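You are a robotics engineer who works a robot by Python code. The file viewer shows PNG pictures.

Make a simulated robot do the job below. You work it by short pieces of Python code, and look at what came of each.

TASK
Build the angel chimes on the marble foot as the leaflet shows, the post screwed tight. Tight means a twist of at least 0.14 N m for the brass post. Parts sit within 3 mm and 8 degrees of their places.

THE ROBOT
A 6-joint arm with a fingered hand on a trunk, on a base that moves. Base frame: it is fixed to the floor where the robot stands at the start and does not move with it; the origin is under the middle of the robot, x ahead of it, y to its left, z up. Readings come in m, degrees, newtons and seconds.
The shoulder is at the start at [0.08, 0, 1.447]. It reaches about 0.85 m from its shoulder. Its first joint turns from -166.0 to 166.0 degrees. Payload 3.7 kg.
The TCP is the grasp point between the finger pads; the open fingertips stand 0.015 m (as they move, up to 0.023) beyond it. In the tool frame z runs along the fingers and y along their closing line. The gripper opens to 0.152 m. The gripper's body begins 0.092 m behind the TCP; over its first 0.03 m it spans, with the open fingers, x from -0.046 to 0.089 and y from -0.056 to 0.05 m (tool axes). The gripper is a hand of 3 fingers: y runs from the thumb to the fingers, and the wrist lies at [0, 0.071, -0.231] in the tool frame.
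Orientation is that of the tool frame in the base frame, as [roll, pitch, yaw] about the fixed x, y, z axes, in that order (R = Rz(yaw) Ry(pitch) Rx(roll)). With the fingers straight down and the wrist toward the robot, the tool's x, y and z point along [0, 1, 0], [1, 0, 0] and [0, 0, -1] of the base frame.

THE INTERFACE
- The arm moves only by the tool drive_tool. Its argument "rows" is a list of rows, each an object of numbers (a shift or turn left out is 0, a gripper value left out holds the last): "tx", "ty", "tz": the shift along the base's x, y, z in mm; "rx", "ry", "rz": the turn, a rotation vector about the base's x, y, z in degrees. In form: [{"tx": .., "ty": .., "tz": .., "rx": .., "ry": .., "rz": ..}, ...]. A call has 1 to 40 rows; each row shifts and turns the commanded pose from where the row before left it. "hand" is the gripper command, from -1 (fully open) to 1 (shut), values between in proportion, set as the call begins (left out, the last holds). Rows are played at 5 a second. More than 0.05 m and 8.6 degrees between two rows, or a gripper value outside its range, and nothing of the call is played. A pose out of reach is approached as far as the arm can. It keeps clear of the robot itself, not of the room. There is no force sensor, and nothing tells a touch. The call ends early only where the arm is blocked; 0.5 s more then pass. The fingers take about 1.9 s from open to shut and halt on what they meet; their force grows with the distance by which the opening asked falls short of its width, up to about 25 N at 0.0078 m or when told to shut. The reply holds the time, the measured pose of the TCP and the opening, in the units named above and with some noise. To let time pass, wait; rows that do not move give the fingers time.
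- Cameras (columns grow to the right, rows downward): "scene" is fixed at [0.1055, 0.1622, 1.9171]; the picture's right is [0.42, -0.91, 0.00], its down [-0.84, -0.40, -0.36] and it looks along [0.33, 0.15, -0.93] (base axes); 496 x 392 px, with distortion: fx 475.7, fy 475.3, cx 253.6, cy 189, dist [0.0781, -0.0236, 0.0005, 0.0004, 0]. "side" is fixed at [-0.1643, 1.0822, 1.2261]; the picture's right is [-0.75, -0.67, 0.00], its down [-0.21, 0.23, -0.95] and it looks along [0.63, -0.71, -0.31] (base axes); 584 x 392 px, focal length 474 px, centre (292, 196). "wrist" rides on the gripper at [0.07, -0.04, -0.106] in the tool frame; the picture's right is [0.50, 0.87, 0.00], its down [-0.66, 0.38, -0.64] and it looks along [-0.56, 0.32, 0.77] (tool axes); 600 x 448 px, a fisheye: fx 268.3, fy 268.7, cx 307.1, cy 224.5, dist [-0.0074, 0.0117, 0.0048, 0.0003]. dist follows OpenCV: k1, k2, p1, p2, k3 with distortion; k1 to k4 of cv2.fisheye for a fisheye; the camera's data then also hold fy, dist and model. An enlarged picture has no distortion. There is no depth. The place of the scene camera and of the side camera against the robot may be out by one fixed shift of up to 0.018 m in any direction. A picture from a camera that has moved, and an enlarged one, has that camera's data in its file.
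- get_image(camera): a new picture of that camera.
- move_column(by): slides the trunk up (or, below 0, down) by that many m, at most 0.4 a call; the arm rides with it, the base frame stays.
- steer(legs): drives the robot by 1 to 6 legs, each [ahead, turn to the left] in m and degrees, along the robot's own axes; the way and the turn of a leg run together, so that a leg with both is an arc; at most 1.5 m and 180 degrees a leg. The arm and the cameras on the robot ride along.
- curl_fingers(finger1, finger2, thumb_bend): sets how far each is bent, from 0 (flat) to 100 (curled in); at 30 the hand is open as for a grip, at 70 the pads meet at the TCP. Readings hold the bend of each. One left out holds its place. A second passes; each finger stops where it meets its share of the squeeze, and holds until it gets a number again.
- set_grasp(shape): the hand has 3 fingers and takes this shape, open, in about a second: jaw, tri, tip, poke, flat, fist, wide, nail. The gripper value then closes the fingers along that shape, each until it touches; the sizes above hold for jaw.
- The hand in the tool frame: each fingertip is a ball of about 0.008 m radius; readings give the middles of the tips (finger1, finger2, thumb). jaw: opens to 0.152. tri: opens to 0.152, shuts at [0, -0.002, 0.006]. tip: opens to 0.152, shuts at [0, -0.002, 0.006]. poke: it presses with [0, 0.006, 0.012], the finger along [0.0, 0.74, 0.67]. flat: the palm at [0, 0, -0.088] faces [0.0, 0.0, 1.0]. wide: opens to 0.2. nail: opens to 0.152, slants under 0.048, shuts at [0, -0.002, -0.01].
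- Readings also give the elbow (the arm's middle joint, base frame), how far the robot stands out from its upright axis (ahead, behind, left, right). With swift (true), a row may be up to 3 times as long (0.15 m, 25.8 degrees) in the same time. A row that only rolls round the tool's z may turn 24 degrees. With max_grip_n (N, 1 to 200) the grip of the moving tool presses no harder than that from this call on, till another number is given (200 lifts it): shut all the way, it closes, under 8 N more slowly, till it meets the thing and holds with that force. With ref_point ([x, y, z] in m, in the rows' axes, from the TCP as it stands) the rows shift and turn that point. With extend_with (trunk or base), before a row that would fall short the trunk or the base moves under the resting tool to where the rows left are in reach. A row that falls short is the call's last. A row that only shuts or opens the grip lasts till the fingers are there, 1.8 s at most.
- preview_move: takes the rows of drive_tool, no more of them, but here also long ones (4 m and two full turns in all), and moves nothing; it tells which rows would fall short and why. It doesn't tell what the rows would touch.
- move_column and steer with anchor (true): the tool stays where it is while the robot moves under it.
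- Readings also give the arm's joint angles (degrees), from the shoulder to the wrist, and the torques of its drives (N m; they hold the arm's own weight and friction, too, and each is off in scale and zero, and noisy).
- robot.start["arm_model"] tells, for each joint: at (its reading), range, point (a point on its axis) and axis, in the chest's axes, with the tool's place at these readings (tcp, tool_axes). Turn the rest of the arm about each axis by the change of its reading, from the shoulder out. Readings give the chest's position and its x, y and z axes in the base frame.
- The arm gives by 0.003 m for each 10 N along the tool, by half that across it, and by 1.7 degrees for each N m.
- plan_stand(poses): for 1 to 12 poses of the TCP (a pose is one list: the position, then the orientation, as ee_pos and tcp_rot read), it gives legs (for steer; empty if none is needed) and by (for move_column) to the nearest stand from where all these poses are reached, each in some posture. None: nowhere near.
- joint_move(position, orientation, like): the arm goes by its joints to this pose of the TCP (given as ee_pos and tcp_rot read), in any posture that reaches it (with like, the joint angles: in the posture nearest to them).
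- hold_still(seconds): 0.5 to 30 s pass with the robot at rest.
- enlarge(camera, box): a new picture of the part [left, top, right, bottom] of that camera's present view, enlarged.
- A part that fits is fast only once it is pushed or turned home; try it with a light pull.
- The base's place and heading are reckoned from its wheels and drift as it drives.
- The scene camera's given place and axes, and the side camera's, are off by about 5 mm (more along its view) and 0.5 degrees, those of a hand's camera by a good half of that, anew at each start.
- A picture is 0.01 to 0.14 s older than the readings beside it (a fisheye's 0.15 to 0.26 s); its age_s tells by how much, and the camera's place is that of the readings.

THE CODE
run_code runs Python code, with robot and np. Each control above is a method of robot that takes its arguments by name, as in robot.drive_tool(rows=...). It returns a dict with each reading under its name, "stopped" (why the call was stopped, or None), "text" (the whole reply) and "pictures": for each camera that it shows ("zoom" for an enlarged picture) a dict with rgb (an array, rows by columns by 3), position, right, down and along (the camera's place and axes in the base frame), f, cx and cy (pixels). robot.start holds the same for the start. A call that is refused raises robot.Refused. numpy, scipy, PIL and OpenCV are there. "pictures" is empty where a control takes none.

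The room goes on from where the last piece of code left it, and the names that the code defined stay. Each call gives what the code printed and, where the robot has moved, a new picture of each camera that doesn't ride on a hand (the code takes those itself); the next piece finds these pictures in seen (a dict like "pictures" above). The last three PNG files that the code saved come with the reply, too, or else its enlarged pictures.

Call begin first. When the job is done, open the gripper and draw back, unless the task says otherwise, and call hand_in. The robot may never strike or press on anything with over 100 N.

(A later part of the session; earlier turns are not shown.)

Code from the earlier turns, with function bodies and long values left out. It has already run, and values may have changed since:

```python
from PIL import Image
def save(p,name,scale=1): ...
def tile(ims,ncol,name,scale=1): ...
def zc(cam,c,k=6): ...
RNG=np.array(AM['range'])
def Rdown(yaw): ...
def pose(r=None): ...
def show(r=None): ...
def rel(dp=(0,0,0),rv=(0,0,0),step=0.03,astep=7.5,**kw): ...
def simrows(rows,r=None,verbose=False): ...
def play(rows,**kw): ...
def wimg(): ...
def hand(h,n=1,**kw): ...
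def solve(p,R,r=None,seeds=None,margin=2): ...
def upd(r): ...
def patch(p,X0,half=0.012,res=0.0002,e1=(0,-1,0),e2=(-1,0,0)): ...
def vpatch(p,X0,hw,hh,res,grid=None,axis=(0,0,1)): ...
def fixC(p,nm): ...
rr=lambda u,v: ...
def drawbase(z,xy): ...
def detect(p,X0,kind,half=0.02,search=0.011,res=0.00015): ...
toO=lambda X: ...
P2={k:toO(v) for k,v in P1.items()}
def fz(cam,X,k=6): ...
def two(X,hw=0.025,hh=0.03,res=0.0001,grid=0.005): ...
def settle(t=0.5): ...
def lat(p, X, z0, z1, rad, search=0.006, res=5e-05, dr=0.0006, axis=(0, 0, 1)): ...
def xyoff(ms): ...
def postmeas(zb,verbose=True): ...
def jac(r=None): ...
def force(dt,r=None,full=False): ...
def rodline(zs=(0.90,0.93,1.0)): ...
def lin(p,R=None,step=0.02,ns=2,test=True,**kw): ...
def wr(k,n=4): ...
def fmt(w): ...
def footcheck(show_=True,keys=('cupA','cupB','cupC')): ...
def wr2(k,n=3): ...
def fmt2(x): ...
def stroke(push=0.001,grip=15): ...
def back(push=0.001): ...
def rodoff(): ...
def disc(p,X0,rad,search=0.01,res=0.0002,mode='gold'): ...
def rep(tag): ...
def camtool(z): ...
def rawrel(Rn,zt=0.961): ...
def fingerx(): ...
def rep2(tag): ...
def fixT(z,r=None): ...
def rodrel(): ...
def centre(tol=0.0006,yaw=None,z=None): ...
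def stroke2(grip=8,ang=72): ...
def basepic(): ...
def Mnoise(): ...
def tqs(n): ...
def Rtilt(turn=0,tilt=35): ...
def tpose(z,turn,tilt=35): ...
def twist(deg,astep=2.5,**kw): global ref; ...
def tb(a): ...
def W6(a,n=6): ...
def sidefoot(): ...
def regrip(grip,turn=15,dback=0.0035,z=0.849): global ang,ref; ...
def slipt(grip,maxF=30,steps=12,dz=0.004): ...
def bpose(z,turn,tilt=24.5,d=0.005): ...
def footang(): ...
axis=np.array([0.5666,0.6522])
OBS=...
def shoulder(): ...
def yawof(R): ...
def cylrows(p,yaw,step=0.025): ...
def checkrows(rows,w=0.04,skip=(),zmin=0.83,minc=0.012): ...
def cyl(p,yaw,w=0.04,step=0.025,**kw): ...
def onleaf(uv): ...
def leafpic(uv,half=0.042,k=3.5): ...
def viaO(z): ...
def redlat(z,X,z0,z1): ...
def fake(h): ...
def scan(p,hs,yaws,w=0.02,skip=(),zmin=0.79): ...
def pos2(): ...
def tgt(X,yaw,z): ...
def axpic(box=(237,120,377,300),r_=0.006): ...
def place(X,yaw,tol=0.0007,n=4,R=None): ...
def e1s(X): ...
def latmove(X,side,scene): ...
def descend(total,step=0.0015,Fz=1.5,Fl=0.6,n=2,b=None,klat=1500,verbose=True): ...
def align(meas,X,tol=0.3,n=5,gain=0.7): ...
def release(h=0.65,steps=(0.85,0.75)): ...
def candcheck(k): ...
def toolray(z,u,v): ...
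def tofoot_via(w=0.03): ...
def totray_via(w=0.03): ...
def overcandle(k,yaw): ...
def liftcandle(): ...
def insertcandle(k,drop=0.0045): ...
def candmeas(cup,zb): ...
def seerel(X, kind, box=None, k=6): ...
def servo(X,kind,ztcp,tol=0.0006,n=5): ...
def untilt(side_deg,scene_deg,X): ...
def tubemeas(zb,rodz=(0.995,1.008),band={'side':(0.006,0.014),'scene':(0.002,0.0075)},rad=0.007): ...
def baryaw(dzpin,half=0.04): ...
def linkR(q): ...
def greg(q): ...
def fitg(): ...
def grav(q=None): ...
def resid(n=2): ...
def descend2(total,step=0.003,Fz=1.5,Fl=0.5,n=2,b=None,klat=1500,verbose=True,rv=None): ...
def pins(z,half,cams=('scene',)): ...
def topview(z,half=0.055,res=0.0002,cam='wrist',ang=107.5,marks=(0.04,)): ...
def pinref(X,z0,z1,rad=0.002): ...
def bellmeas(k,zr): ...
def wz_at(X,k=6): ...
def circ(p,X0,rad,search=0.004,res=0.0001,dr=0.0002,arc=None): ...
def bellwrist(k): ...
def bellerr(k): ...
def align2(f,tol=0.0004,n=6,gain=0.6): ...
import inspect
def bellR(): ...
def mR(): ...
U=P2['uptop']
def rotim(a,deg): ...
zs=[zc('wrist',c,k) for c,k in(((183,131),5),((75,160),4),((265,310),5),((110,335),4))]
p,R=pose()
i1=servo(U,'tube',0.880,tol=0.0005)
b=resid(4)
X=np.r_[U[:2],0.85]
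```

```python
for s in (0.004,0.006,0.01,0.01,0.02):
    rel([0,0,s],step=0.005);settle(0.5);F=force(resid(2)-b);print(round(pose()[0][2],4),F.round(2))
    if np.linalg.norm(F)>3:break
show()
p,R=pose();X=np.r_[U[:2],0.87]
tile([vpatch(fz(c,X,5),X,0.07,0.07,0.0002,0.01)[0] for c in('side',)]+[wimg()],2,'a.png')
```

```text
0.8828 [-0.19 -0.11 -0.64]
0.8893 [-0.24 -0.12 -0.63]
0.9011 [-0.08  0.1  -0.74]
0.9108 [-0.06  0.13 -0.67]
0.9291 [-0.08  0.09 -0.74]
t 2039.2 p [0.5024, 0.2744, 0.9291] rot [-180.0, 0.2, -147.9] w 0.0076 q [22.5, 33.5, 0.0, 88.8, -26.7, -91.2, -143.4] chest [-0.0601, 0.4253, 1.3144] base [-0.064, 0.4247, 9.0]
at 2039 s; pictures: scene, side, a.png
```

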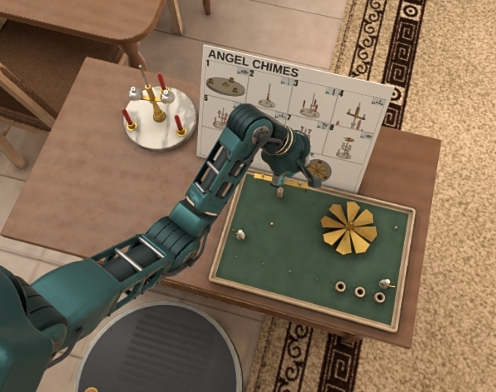

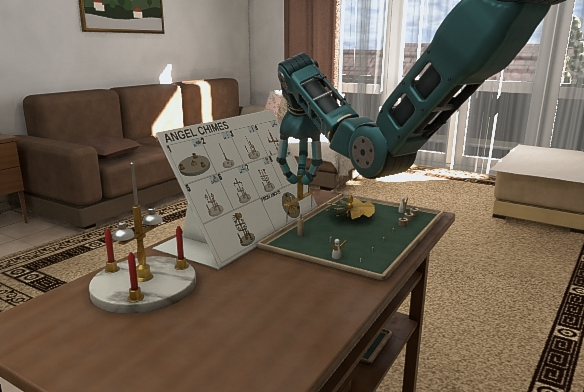

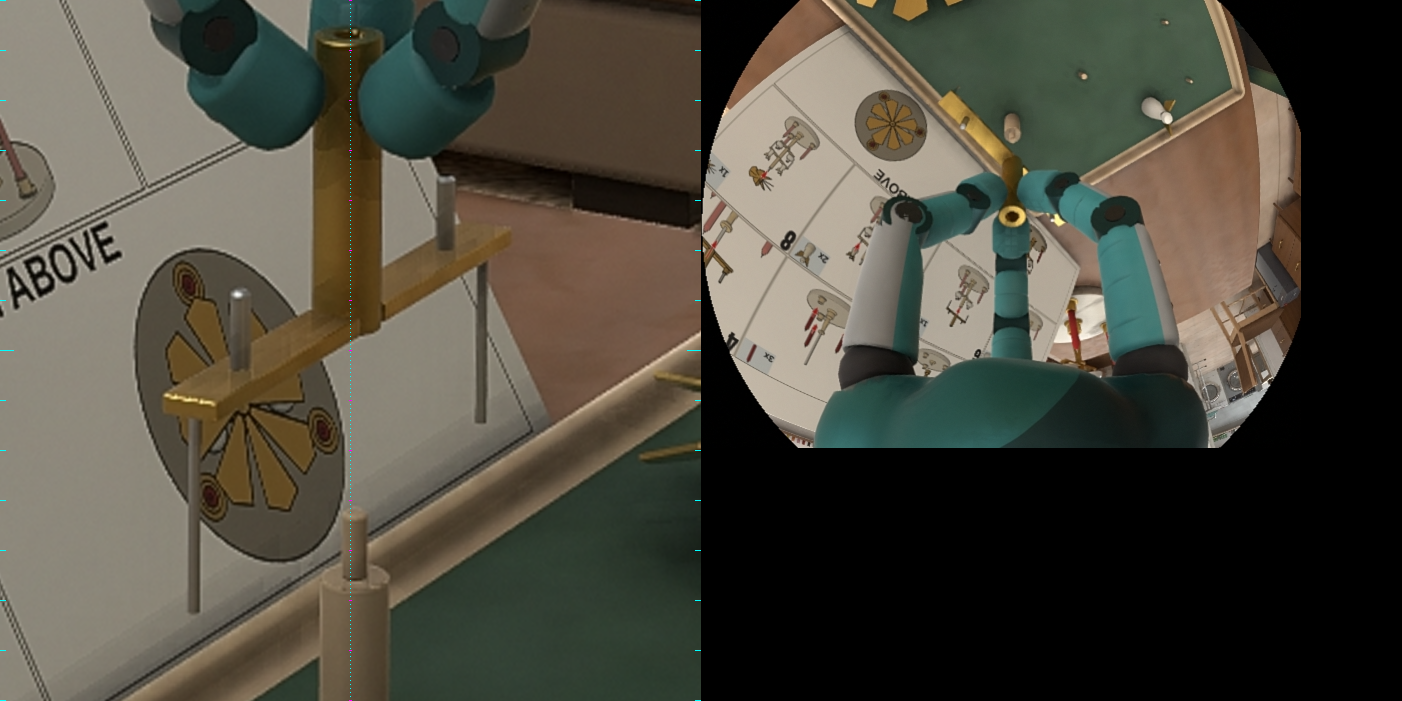

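```python
OBS.pop('up');OBS['stand']=(np.r_[U[:2],0.785],np.r_[U[:2],0.838],0.007)
LU=0.0545
print(cyl([0.46,0.34,0.975],-145,w=0.014,step=0.02))
upd(robot.move_column(by=0.045,anchor=True));settle();show()
print(cyl([0.49,0.50,1.04],-135,w=0.014,step=0.02))
print(cyl([0.515,0.635,1.088],-135,w=0.014,step=0.02))
show()
save(wimg(),'w.png')
```

```text
(np.float64(0.07326466589130252), 'stand')
t 2043.8 p [0.4618, 0.3405, 0.9746] rot [-180.0, 0.0, -145.1] w 0.009 q [14.9, 25.8, 0.0, 103.9, -29.7, -99.7, -143.6] chest [-0.0606, 0.4248, 1.3575] base [-0.064, 0.4247, 9.0]
(np.float64(0.11831910860409613), 'post')
(np.float64(0.06052503553935093), 'post')
t 2050.4 p [0.513, 0.6347, 1.0874] rot [-179.7, 0.1, -135.2] w 0.0087 q [-20.0, 51.4, 0.0, 79.8, -42.1, -111.7, -128.6] chest [-0.0605, 0.4251, 1.3575] base [-0.064, 0.4247, 9.0]
at 2050 s; pictures: scene, side, w.png
```

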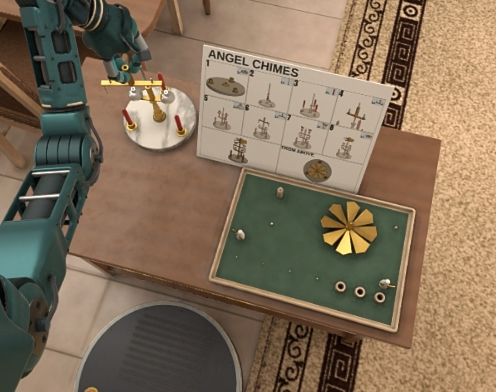

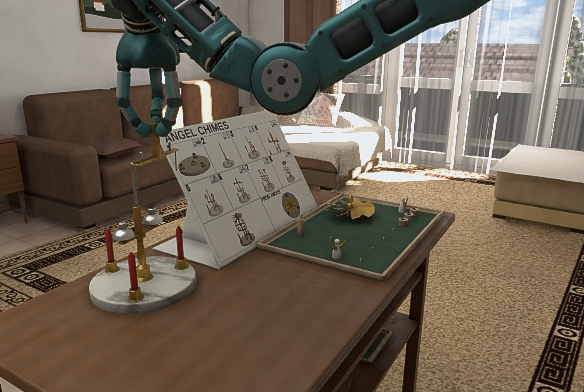

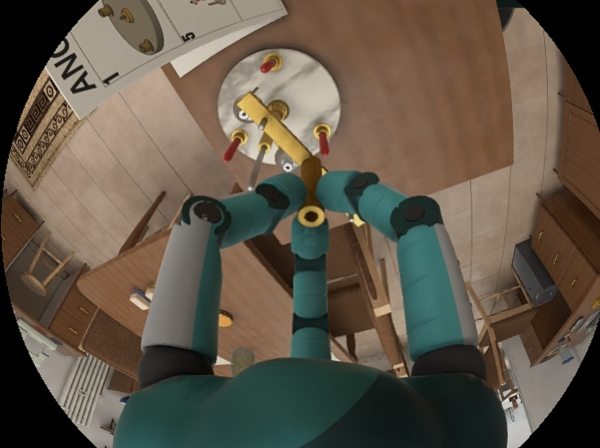

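```python
print(cyl(tgt(axis,-138,1.084),-138,w=0.014,step=0.012));show()
zb=pose()[0][2]-LU
o,ims=tubemeas(zb)
tile(ims+[topview(zb+0.004,cam='scene',half=0.07,marks=(0.044,0.065))],3,'a.png')
```

```text
(np.float64(0.04046612285767334), 'post')
t 2053.0 p [0.5677, 0.6531, 1.0849] rot [-180.0, 0.1, -138.0] w 0.0082 q [-18.7, 62.4, 0.0, 53.9, -39.5, -101.5, -117.4] chest [-0.0605, 0.425, 1.3575] base [-0.064, 0.4247, 9.0]
offset [-2.2 -1.4] side lean deg 1.5
at 2053 s; pictures: scene, side
```

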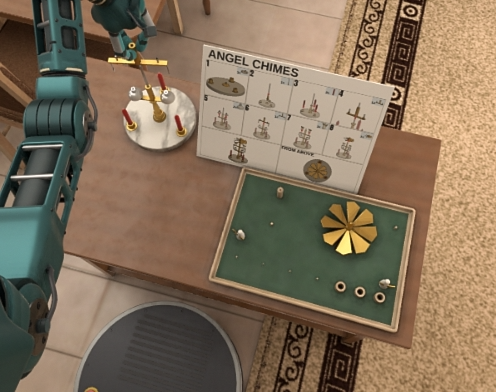

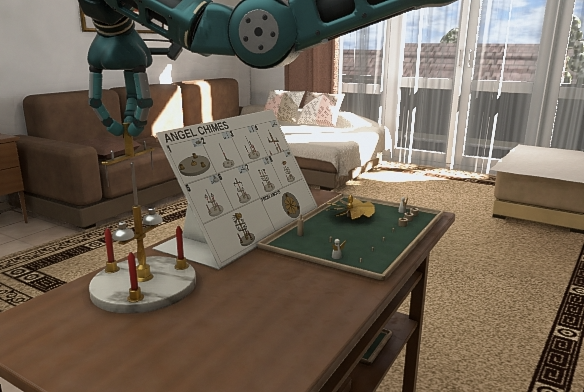

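```python
tile(ims,2,'a.png')
save(topview(zb+0.004,cam='scene',half=0.07,marks=(0.044,0.065)),'t.png')
```

```text
at 2053 s; pictures: a.png, t.png
```

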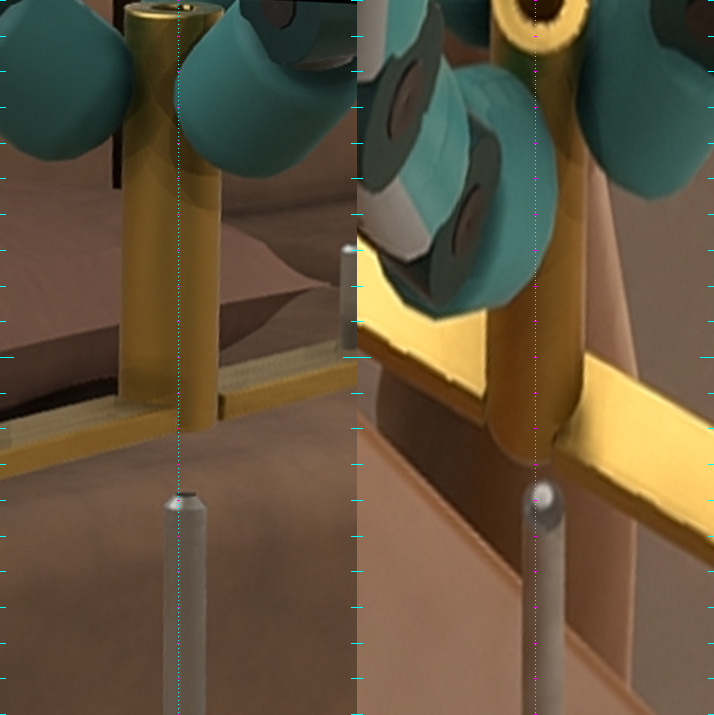

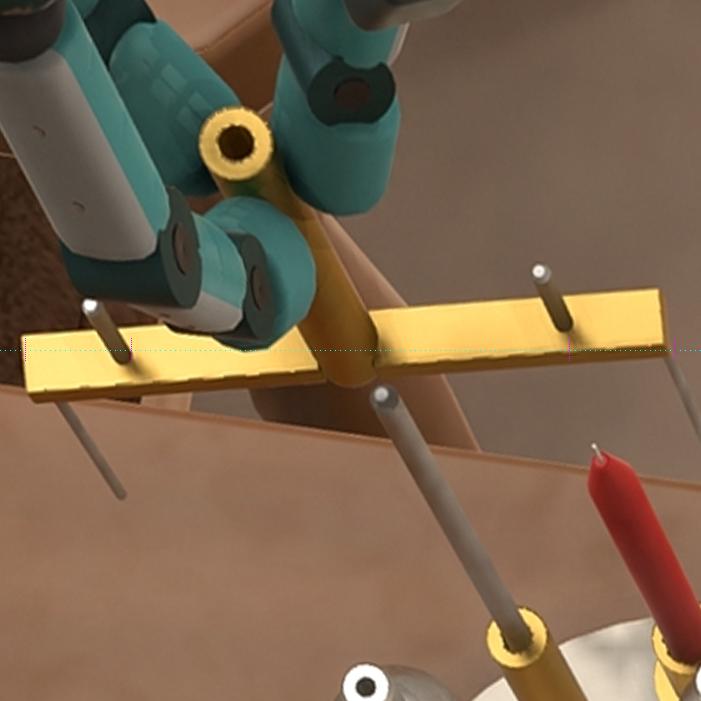

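```python
rv=untilt(0.9,0.7,np.r_[axis,1.03])+[0,0,-4.2];print(rv)
d=latmove(np.r_[axis,1.03],2.2,1.4)*0.7
rel([d[0],d[1],-0.004],rv,ref_point=[0,0,-LU]);settle(0.8)
def mU():
    zb=pose()[0][2]-LU;return tubemeas(zb,band={'side':(0.007,0.015),'scene':(0.006,0.012)})
o,ims=align(mU,np.r_[axis,1.03],tol=0.3,n=6,gain=0.6);show()
tile(ims,2,'a.png')
save(topview(pose()[0][2]-LU+0.004,cam='scene',half=0.07,marks=(0.044,0.065)),'t.png')
```

```text
[-1.0366  0.004  -4.2   ]
offset [-0.15  0.3 ] side lean deg 0.3
offset [-1.  -0.8] side lean deg 0.2
offset [-1.05  0.15] side lean deg 0.5
offset [-1.25  0.15] side lean deg 0.7
offset [ 0.15 -0.55] side lean deg 0.5
offset [0.2 0.6] side lean deg 0.5
t 2063.0 p [0.5677, 0.6494, 1.0806] rot [-179.3, -0.8, -142.3] w 0.0082 q [-19.0, 64.0, 0.0, 49.4, -41.3, -102.3, -113.0] chest [-0.0605, 0.425, 1.3575] base [-0.064, 0.4247, 9.0]
at 2063 s; pictures: scene, side, a.png, t.png
```

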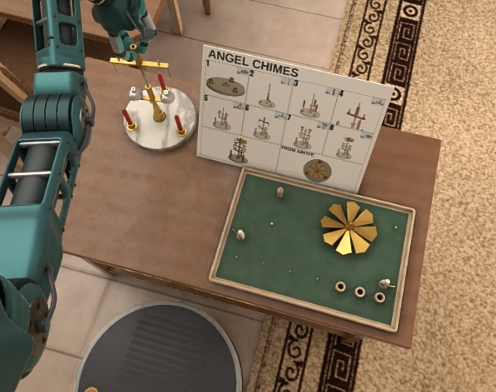

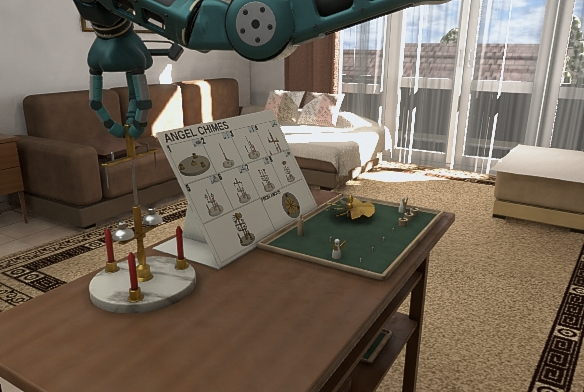

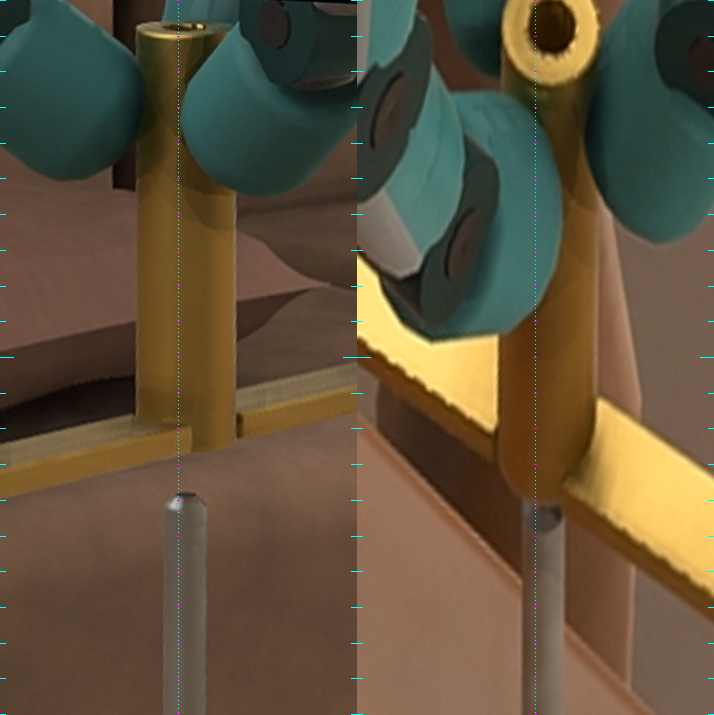

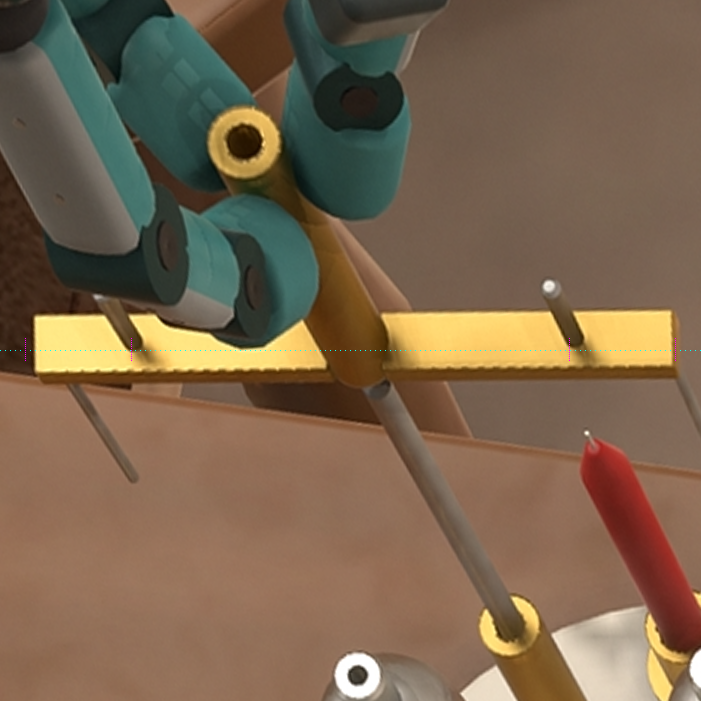

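```python
LU=0.053
rel([0,0,-0.003]);settle(0.6)
o,ims=align(mU,np.r_[axis,1.03],tol=0.55,n=5,gain=0.5)
o,ims=mU()
if np.abs(o).max()<1.0:
    F,b=descend2(0.014,step=0.002,Fz=1.0,Fl=0.4)
    o,ims=mU()
show();tile(ims,2,'a.png')
```

```text
offset [0.55 0.5 ] side lean deg 0.8
offset [0.55 0.5 ] side lean deg 0.8
  2.0 z 1.0757 [-0.02  0.    0.04]
  4.0 z 1.0748 [-0.   -0.01  0.13]
  6.0 z 1.0726 [-0.05 -0.04  0.12]
  8.0 z 1.0689 [-0.01 -0.    0.16]
  10.0 z 1.0681 [-0.14 -0.12  0.09]
  12.0 z 1.0650 [-0.21  0.07 -0.17]
  14.0 z 1.0614 [-0.11  0.07  0.01]
offset [-0.3  0.5] side lean deg 0.5
t 2082.4 p [0.5677, 0.6498, 1.0614] rot [-179.3, -0.8, -142.3] w 0.0088 q [-18.9, 62.7, 0.0, 48.3, -40.9, -100.4, -111.4] chest [-0.0605, 0.425, 1.3575] base [-0.064, 0.4247, 9.0]
at 2082 s; pictures: scene, side, a.png
```

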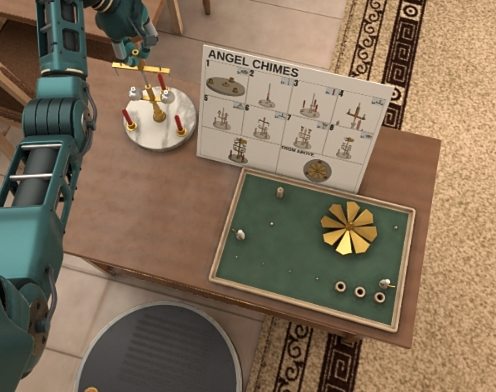

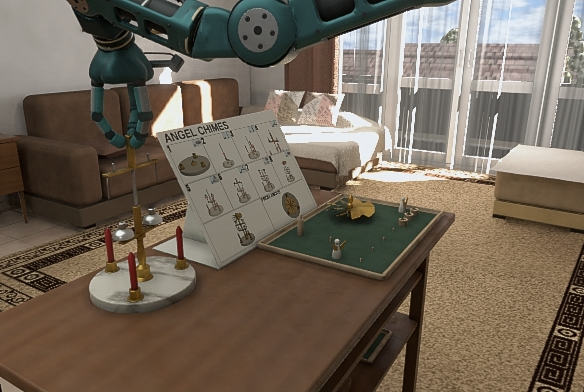

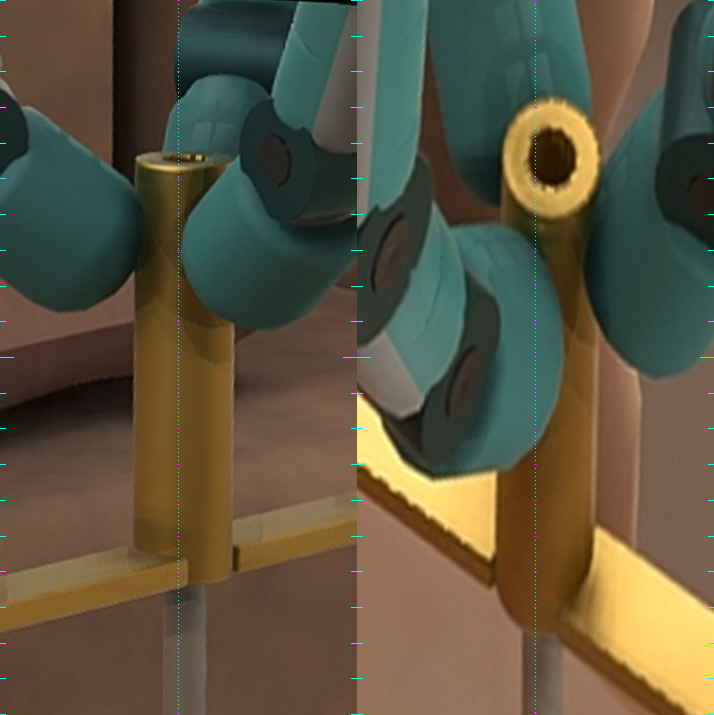

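```python
F,b=descend2(0.036,step=0.004,Fz=1.5,Fl=0.4,b=b);show()
zb=pose()[0][2]-LU
X=np.r_[axis,0.95]
save(vpatch(fz('side',X,5),X,0.075,0.07,0.0002,0.01)[0],'a.png')
save(topview(zb+0.004,cam='scene',half=0.075,marks=(0.044,0.065)),'t.png')
```

```text
4.0 z 1.0579 [ 0.01 -0.01  0.03]
  8.0 z 1.0557 [-0.06  0.03  0.05]
  12.0 z 1.0511 [0.01 0.05 0.08]
  16.0 z 1.0466 [-0.25  0.02  0.04]
  20.0 z 1.0413 [ 0.05 -0.    0.03]
  24.0 z 1.0390 [-0.25 -0.17  0.2 ]
  28.0 z 1.0373 [-0.32 -0.64  0.43]
  32.0 z 1.0312 [ 0.29 -0.05  0.01]
  36.0 z 1.0266 [ 0.04 -0.15  0.02]
t 2104.3 p [0.5681, 0.6505, 1.0266] rot [-179.3, -0.8, -142.3] w 0.0082 q [-19.0, 60.6, 0.0, 45.2, -40.5, -96.5, -107.9] chest [-0.0605, 0.425, 1.3575] base [-0.064, 0.4247, 9.0]
at 2104 s; pictures: scene, side, a.png, t.png
```

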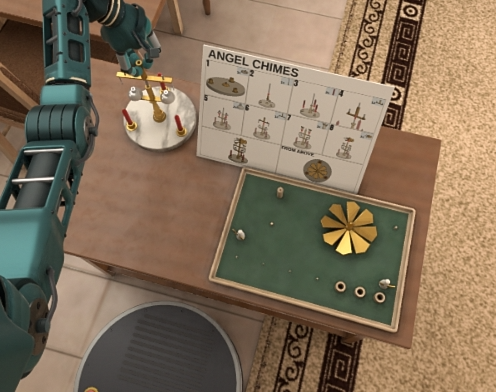

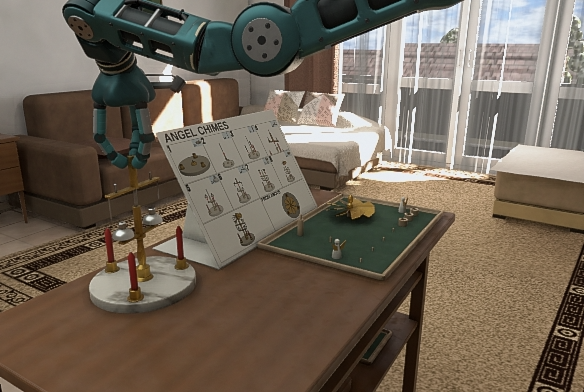

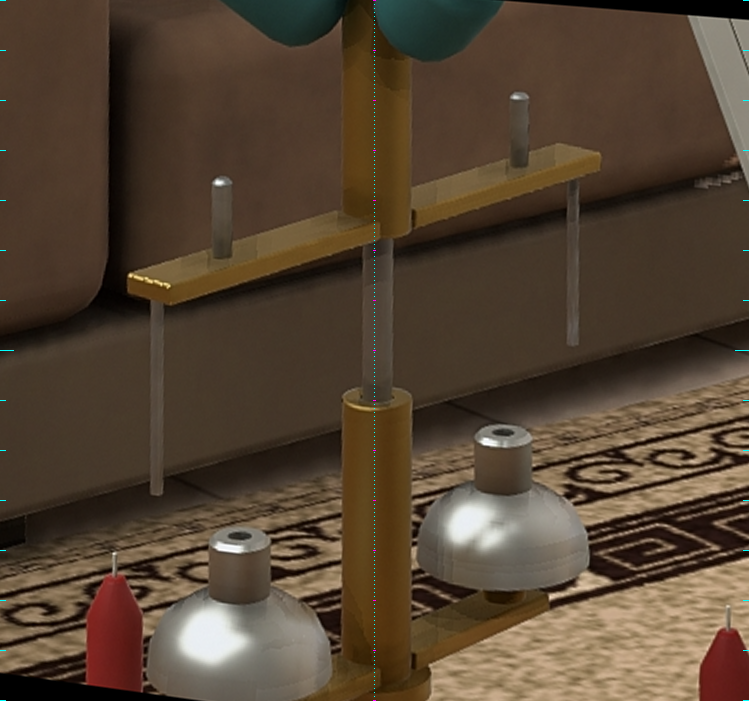

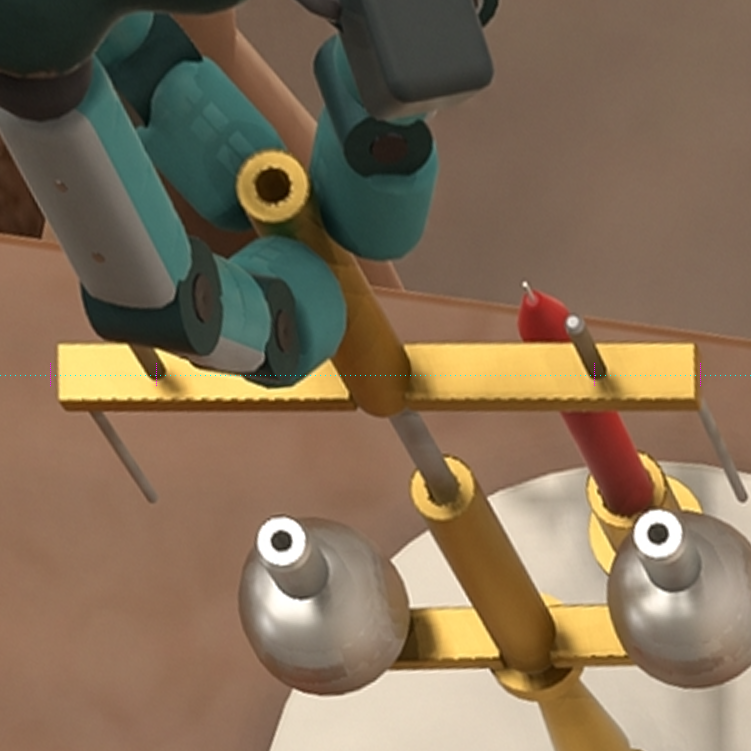

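```python
F,b=descend2(0.028,step=0.004,Fz=1.5,Fl=0.4,b=b)
if F[2]<1.5:F,b=descend2(0.009,step=0.0015,Fz=1.0,Fl=0.4,b=b)
show()
zb=pose()[0][2]-LU
X=np.r_[axis,0.95]
save(vpatch(fz('side',X,5),X,0.075,0.07,0.0002,0.01)[0],'a.png')
save(topview(0.9445,cam='scene',half=0.075,marks=(0.044,0.065)),'t.png')
```

```text
4.0 z 1.0246 [-0.32 -0.25  0.19]
  8.0 z 1.0206 [ 0.01 -0.04  0.16]
  12.0 z 1.0163 [-0.47  0.22  0.07]
  16.0 z 1.0127 [-0.51  0.18  0.16]
  20.0 z 1.0062 [0.11 0.14 0.05]
  24.0 z 1.0034 [-0.13  0.19  0.11]
  28.0 z 0.9983 [0.34 0.14 0.05]
  1.5 z 0.9978 [1.49 0.76 0.33]
  3.0 z 0.9959 [ 0.09 -0.87  0.31]
  4.5 z 0.9947 [-0.11 -0.51  0.29]
  6.0 z 0.9953 [-0.06  0.14  1.03]
t 2130.3 p [0.5663, 0.651, 0.9953] rot [-179.4, -0.7, -142.3] w 0.0086 q [-19.0, 59.6, 0.0, 39.8, -40.2, -91.7, -103.8] chest [-0.0607, 0.425, 1.3575] base [-0.064, 0.4247, 9.0]
at 2130 s; pictures: scene, side, a.png, t.png
```

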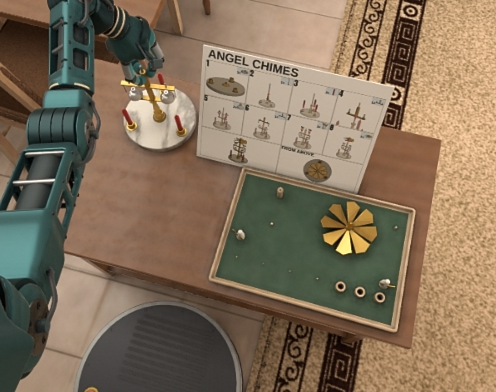

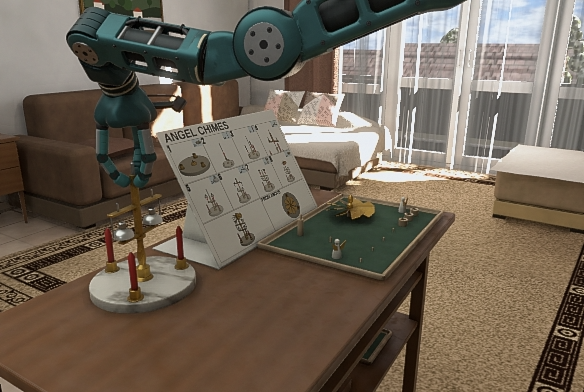

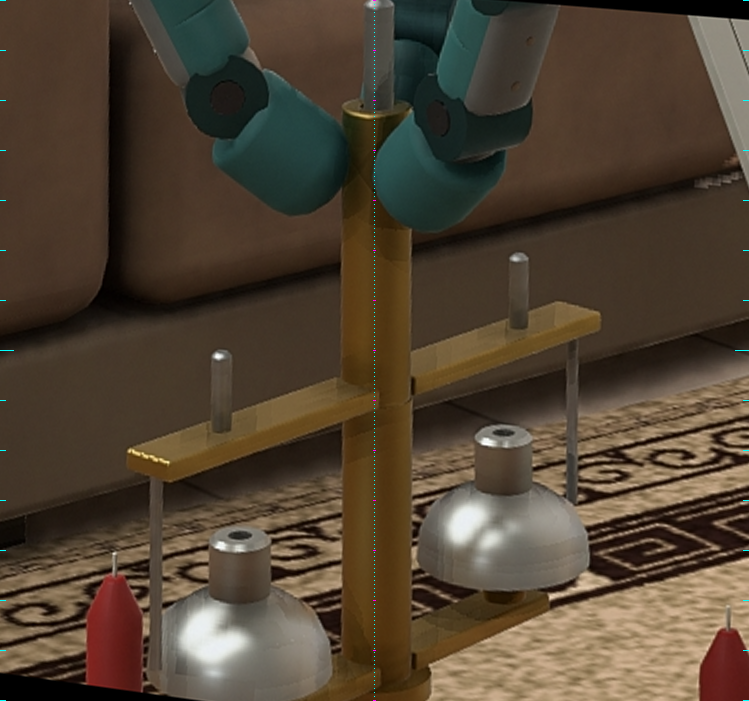

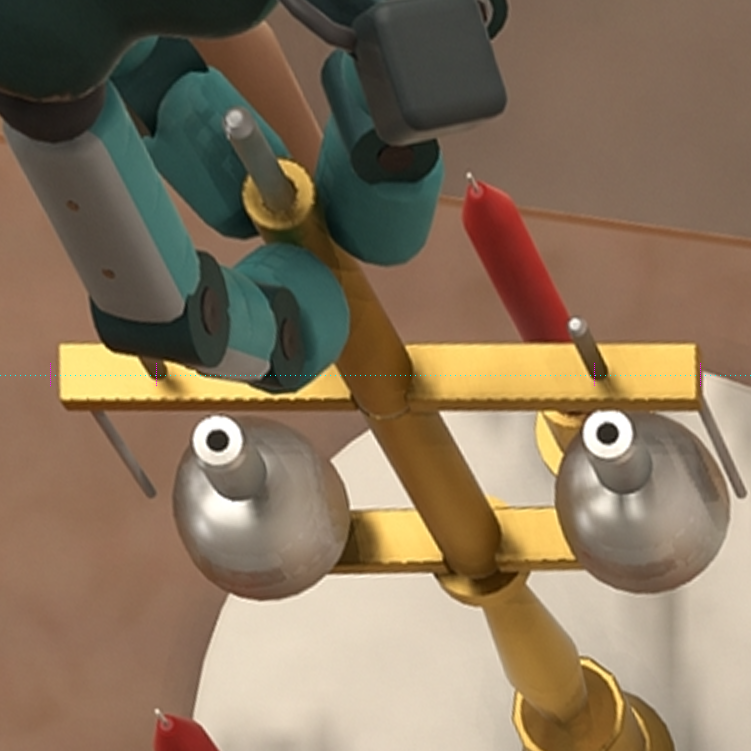

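```python
release(0.58,steps=(0.85,0.75,0.66));show()
p,R=pose();lin([p[0],p[1],1.055],Rdown(-140),step=0.012)
a=np.radians(107.5);u=np.array([np.cos(a),np.sin(a)])
OBS['tube']=(np.r_[axis,0.89],np.r_[axis,0.996],0.007)
OBS['upbar']=(np.r_[axis-0.064*u,0.943],np.r_[axis+0.064*u,0.943],0.007)
print(cyl([0.52,0.55,1.05],-138,w=0.032))
print(cyl([0.44,0.36,0.99],-140,w=0.032))
print(cyl([0.40,0.30,0.95],-150,w=0.032))
X=np.r_[axis,0.95]
save(vpatch(fz('side',X,4.5),X,0.075,0.08,0.0002,0.01)[0],'a.png')
save(topview(0.9445,cam='scene',half=0.075,marks=(0.044,0.065)),'t.png')
save(wimg(),'w.png')
```

```text
t 2135.1 p [0.568, 0.6503, 0.9922] rot [-179.4, -0.7, -142.3] w 0.0327 q [-19.0, 59.6, 0.0, 39.7, -40.2, -91.6, -103.7] chest [-0.0607, 0.425, 1.3575] base [-0.064, 0.4247, 9.0]
Traceback (most recent call last):
  File "code138", line 6, in <module>
    print(cyl([0.52,0.55,1.05],-138,w=0.032))
          ~~~^^^^^^^^^^^^^^^^^^^^^^^^^^^^^^^
  File "code73", line 28, in cyl
    rows=cylrows(p,yaw,step);c=checkrows(rows,w,**kw);play(rows+[{}]*2);settle(0.7);return c
                               ~~~~~~~~~^^^^^^^^^^^^^
  File "code73", line 25, in checkrows
    if c[0]<minc:raise Exception('clearance %s'%(c,))
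                 ^^^^^^^^^^^^^^^^^^^^^^^^^^^^^^^^^^^^
Exception: clearance (np.float64(0.010308673365118233), 'post')
at 2137 s; pictures: scene, side
```

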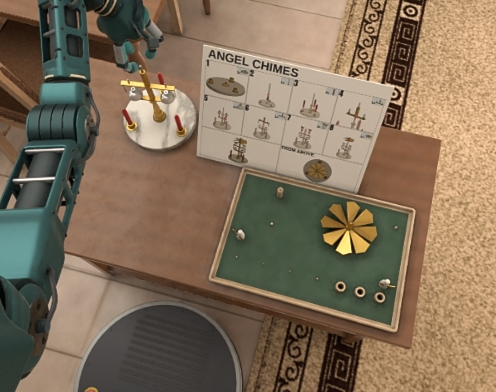

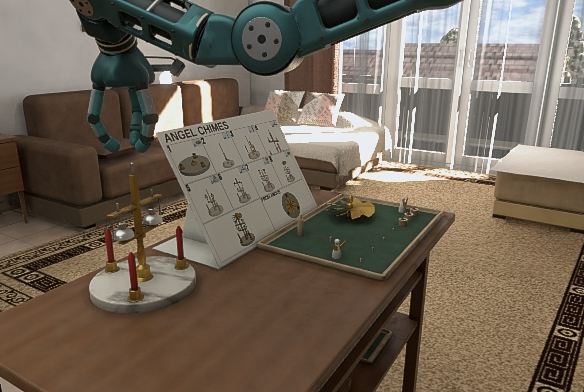

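```python
p,R=pose();lin([p[0],p[1],1.067],Rdown(-136),step=0.012)
print(cyl([0.52,0.55,1.06],-134,w=0.032))
print(cyl([0.44,0.36,0.99],-140,w=0.032))
print(cyl([0.40,0.30,0.95],-150,w=0.032))
X=np.r_[axis,0.95]
save(vpatch(fz('side',X,4.5),X,0.075,0.08,0.0002,0.01)[0],'a.png')
save(topview(0.9445,cam='scene',half=0.075,marks=(0.044,0.065)),'t.png')
save(wimg(),'w.png')
```

```text
(np.float64(0.020536401046870458), 'post')
(np.float64(0.08862197347988165), 'post')
(np.float64(0.10158469351481625), 'z')
at 2147 s; pictures: scene, side, a.png, t.png, w.png
```

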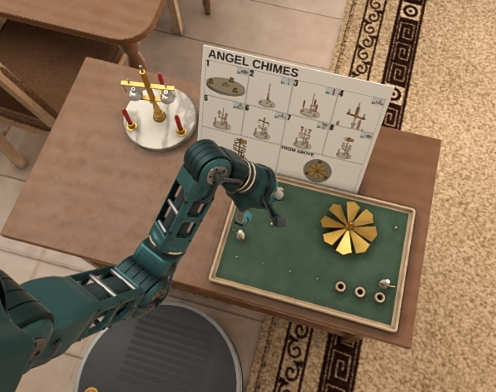

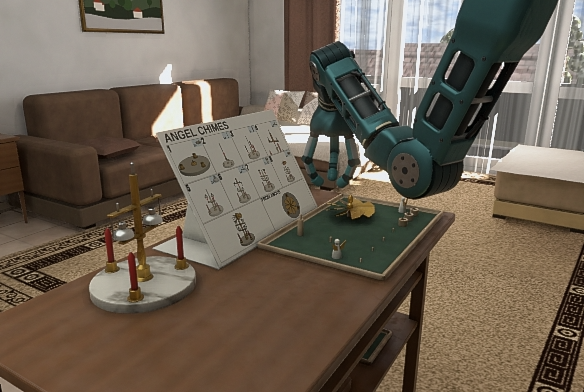

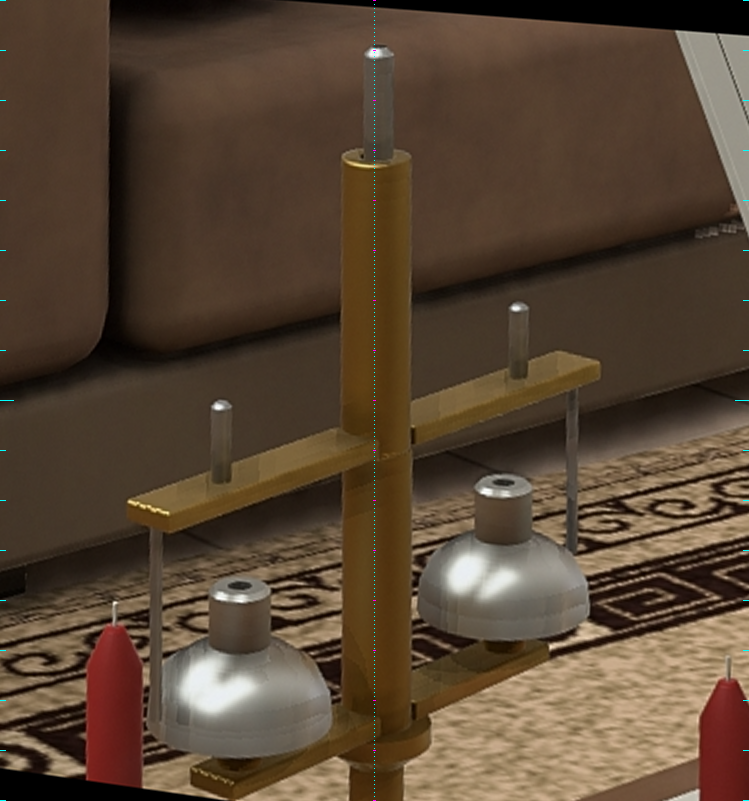

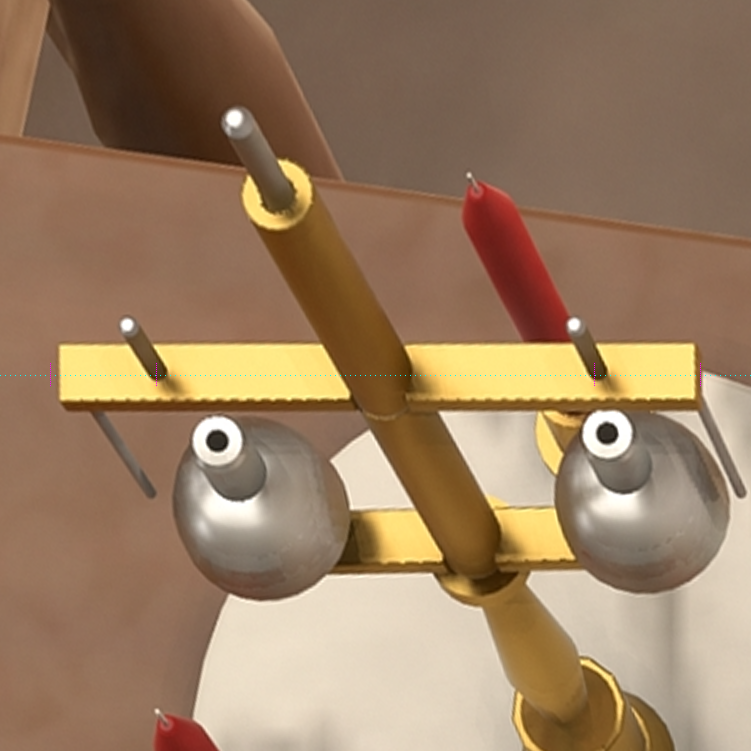

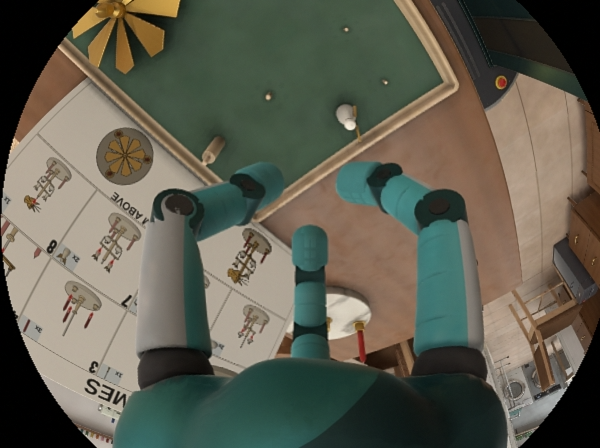

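```python
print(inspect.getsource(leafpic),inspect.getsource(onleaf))
UP={}
for k,s in(('L',1),('R',-1)):
    X=np.r_[axis+[0,-0.001]+s*0.044*u,0.96];P_,ims,o=pinref(X,0.948,0.957);UP[k]=P_;print(k,P_,o)
W=fixT(wimg())
def leafrect(z,c,half=0.04,res=0.00012):
    X0=onleaf(W,c);return X0
zs=[zc('wrist',c,6) for c in((118,245),(252,255),(48,185))]
tile([rotim(z['rgb'],d) for z,d in zip(zs,(-147,-160,-145))],3,'a.png')
A=P2['angel1'];X=np.r_[A[:2],0.806]
tile(two(X,0.03,0.03,0.00012)+[wz_at(X,6)],3,'b.png')
```

```text
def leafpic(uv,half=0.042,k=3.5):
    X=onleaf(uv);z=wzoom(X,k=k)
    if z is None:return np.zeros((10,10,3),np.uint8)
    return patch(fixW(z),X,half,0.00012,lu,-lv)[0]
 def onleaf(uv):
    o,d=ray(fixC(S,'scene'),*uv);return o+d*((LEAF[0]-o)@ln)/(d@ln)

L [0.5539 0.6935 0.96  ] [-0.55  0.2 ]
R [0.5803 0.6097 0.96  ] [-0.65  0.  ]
at 2147 s; pictures: a.png, b.png
```

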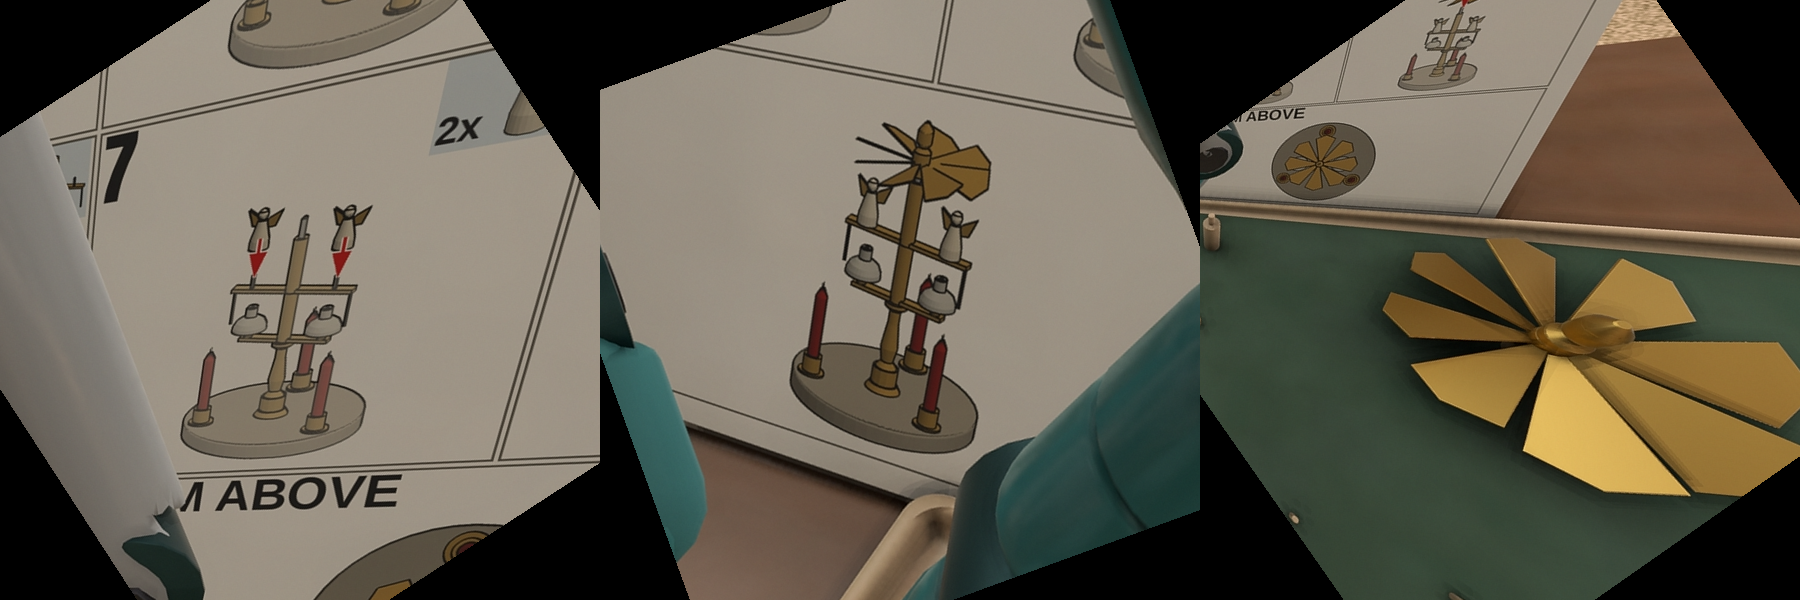

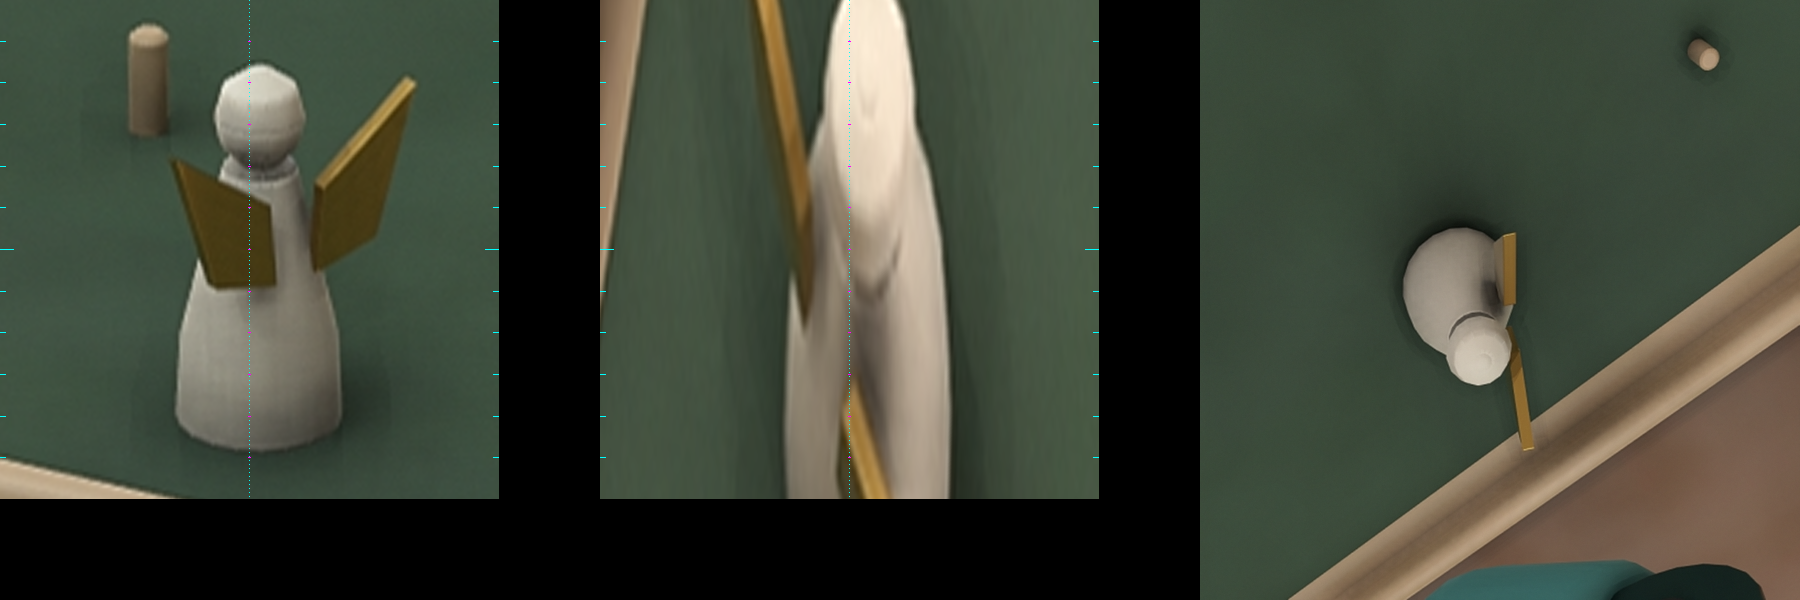

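```python
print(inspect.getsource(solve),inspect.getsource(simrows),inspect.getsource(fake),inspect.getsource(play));print(RNG)
def fullscan(p,h,yaws=range(-180,180,15),w=0.02,skip=()):
    r=fake(h);s=[];az=np.degrees(np.arctan2(p[1]-0.438,p[0]-0.018))
    for y in yaws:
        k=(az-90-y)%360;q7=k-180
        qs=solve(p,Rdown(y),r=r,seeds=[[9-az,45,0,55,-25*np.sin(np.radians(k)),-85,np.clip(q7,-150,150)]])
        qs=[q for q in qs if q[3]>10]
        if qs:q=qs[0];s.append('%d:(%d,%d,%d)'%(y,q[3],q[5],q[6]))
    print(' h',h,' '.join(s))
print('angel1')
for h in(1.36,1.42,1.48):fullscan(np.r_[P2['angel1'][:2],0.86],h)
print('angel2')
for h in(1.22,1.28):fullscan(np.r_[0.399,-0.036,0.83],h)
print('R')
for h in(1.27,1.31,1.36):fullscan(np.r_[UP['R'][:2],1.0],h,yaws=list(range(-195,-150,5))+list(range(-90,-45,5)))
print('L')
for h in(1.31,1.36):fullscan(np.r_[UP['L'][:2],1.0],h,yaws=list(range(-95,-45,5)))
```

```text
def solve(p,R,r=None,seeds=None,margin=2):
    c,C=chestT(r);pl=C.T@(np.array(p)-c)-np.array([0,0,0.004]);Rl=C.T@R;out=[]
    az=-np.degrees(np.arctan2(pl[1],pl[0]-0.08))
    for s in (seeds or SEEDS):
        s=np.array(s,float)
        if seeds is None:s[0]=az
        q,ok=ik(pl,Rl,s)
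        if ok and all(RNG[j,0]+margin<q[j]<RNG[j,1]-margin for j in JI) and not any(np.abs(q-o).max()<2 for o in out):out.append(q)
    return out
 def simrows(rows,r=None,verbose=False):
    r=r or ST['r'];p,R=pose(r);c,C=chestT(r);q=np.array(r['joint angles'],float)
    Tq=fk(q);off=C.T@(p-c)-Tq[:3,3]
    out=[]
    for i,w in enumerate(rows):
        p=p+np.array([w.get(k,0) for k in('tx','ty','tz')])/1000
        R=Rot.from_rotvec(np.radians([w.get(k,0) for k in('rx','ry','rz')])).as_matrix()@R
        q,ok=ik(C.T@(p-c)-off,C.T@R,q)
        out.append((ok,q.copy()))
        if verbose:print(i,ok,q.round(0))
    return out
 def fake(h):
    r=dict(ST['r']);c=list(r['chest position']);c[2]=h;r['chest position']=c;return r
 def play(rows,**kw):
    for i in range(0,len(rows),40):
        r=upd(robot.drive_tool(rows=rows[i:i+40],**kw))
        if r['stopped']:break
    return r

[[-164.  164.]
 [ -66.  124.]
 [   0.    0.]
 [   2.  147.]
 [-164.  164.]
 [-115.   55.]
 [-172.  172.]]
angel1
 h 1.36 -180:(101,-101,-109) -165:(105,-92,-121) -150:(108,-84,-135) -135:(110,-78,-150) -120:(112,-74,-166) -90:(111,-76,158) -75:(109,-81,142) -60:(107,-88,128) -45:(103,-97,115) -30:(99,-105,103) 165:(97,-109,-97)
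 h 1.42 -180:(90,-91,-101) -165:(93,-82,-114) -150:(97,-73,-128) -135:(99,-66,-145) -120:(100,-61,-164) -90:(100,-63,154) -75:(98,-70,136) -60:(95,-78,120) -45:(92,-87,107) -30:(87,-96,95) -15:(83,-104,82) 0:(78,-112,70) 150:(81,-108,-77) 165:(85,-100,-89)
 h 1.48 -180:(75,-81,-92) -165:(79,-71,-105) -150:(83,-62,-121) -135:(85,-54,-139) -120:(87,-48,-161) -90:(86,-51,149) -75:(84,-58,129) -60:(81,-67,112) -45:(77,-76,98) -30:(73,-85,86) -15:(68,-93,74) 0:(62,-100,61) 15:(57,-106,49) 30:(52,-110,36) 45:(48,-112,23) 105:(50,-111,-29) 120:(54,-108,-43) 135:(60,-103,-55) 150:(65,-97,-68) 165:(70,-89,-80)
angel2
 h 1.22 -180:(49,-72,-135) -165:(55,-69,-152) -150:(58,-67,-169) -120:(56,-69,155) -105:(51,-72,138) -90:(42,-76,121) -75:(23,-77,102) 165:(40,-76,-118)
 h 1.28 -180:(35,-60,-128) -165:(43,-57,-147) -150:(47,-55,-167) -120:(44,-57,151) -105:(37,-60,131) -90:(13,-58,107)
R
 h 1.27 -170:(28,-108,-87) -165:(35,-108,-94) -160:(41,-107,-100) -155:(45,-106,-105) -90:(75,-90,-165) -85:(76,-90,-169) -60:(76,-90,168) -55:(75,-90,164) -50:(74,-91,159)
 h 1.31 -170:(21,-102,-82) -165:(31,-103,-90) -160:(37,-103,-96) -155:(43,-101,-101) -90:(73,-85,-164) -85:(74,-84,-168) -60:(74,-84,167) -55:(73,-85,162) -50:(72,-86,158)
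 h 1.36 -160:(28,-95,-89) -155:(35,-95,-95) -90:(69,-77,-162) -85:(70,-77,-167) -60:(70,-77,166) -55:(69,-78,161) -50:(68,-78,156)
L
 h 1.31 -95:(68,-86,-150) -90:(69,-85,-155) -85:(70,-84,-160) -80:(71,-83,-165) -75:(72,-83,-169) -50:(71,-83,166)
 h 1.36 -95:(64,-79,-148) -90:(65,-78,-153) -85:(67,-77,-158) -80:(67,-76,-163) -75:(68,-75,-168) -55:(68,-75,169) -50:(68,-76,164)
at 2147 s; pictures: none, as the robot has not moved
```

```python
A=P2['angel1'];A2=np.array([0.399,-0.036,0.827])
def tv(p,X,half=0.03,res=0.0001):
    im=patch(p,X,half,res)[0].copy();n=im.shape[0]//2;im[n,::5]=(0,255,255);im[::5,n]=(0,255,255);return im
zw=wz_at(np.r_[A[:2],0.815],6)
tile([tv(zw,np.r_[A[:2],0.822]),tv(fz('scene',A),np.r_[A[:2],0.822]),tv(fz('scene',A2),np.r_[A2[:2],0.822])],3,'a.png')
X=np.r_[A2[:2],0.806]
tile([vpatch(fz('side',X),X,0.03,0.03,0.00012,0.005)[0],fz('scene',A2)['rgb']],2,'b.png')
```

```text
at 2147 s; pictures: a.png, b.png
```

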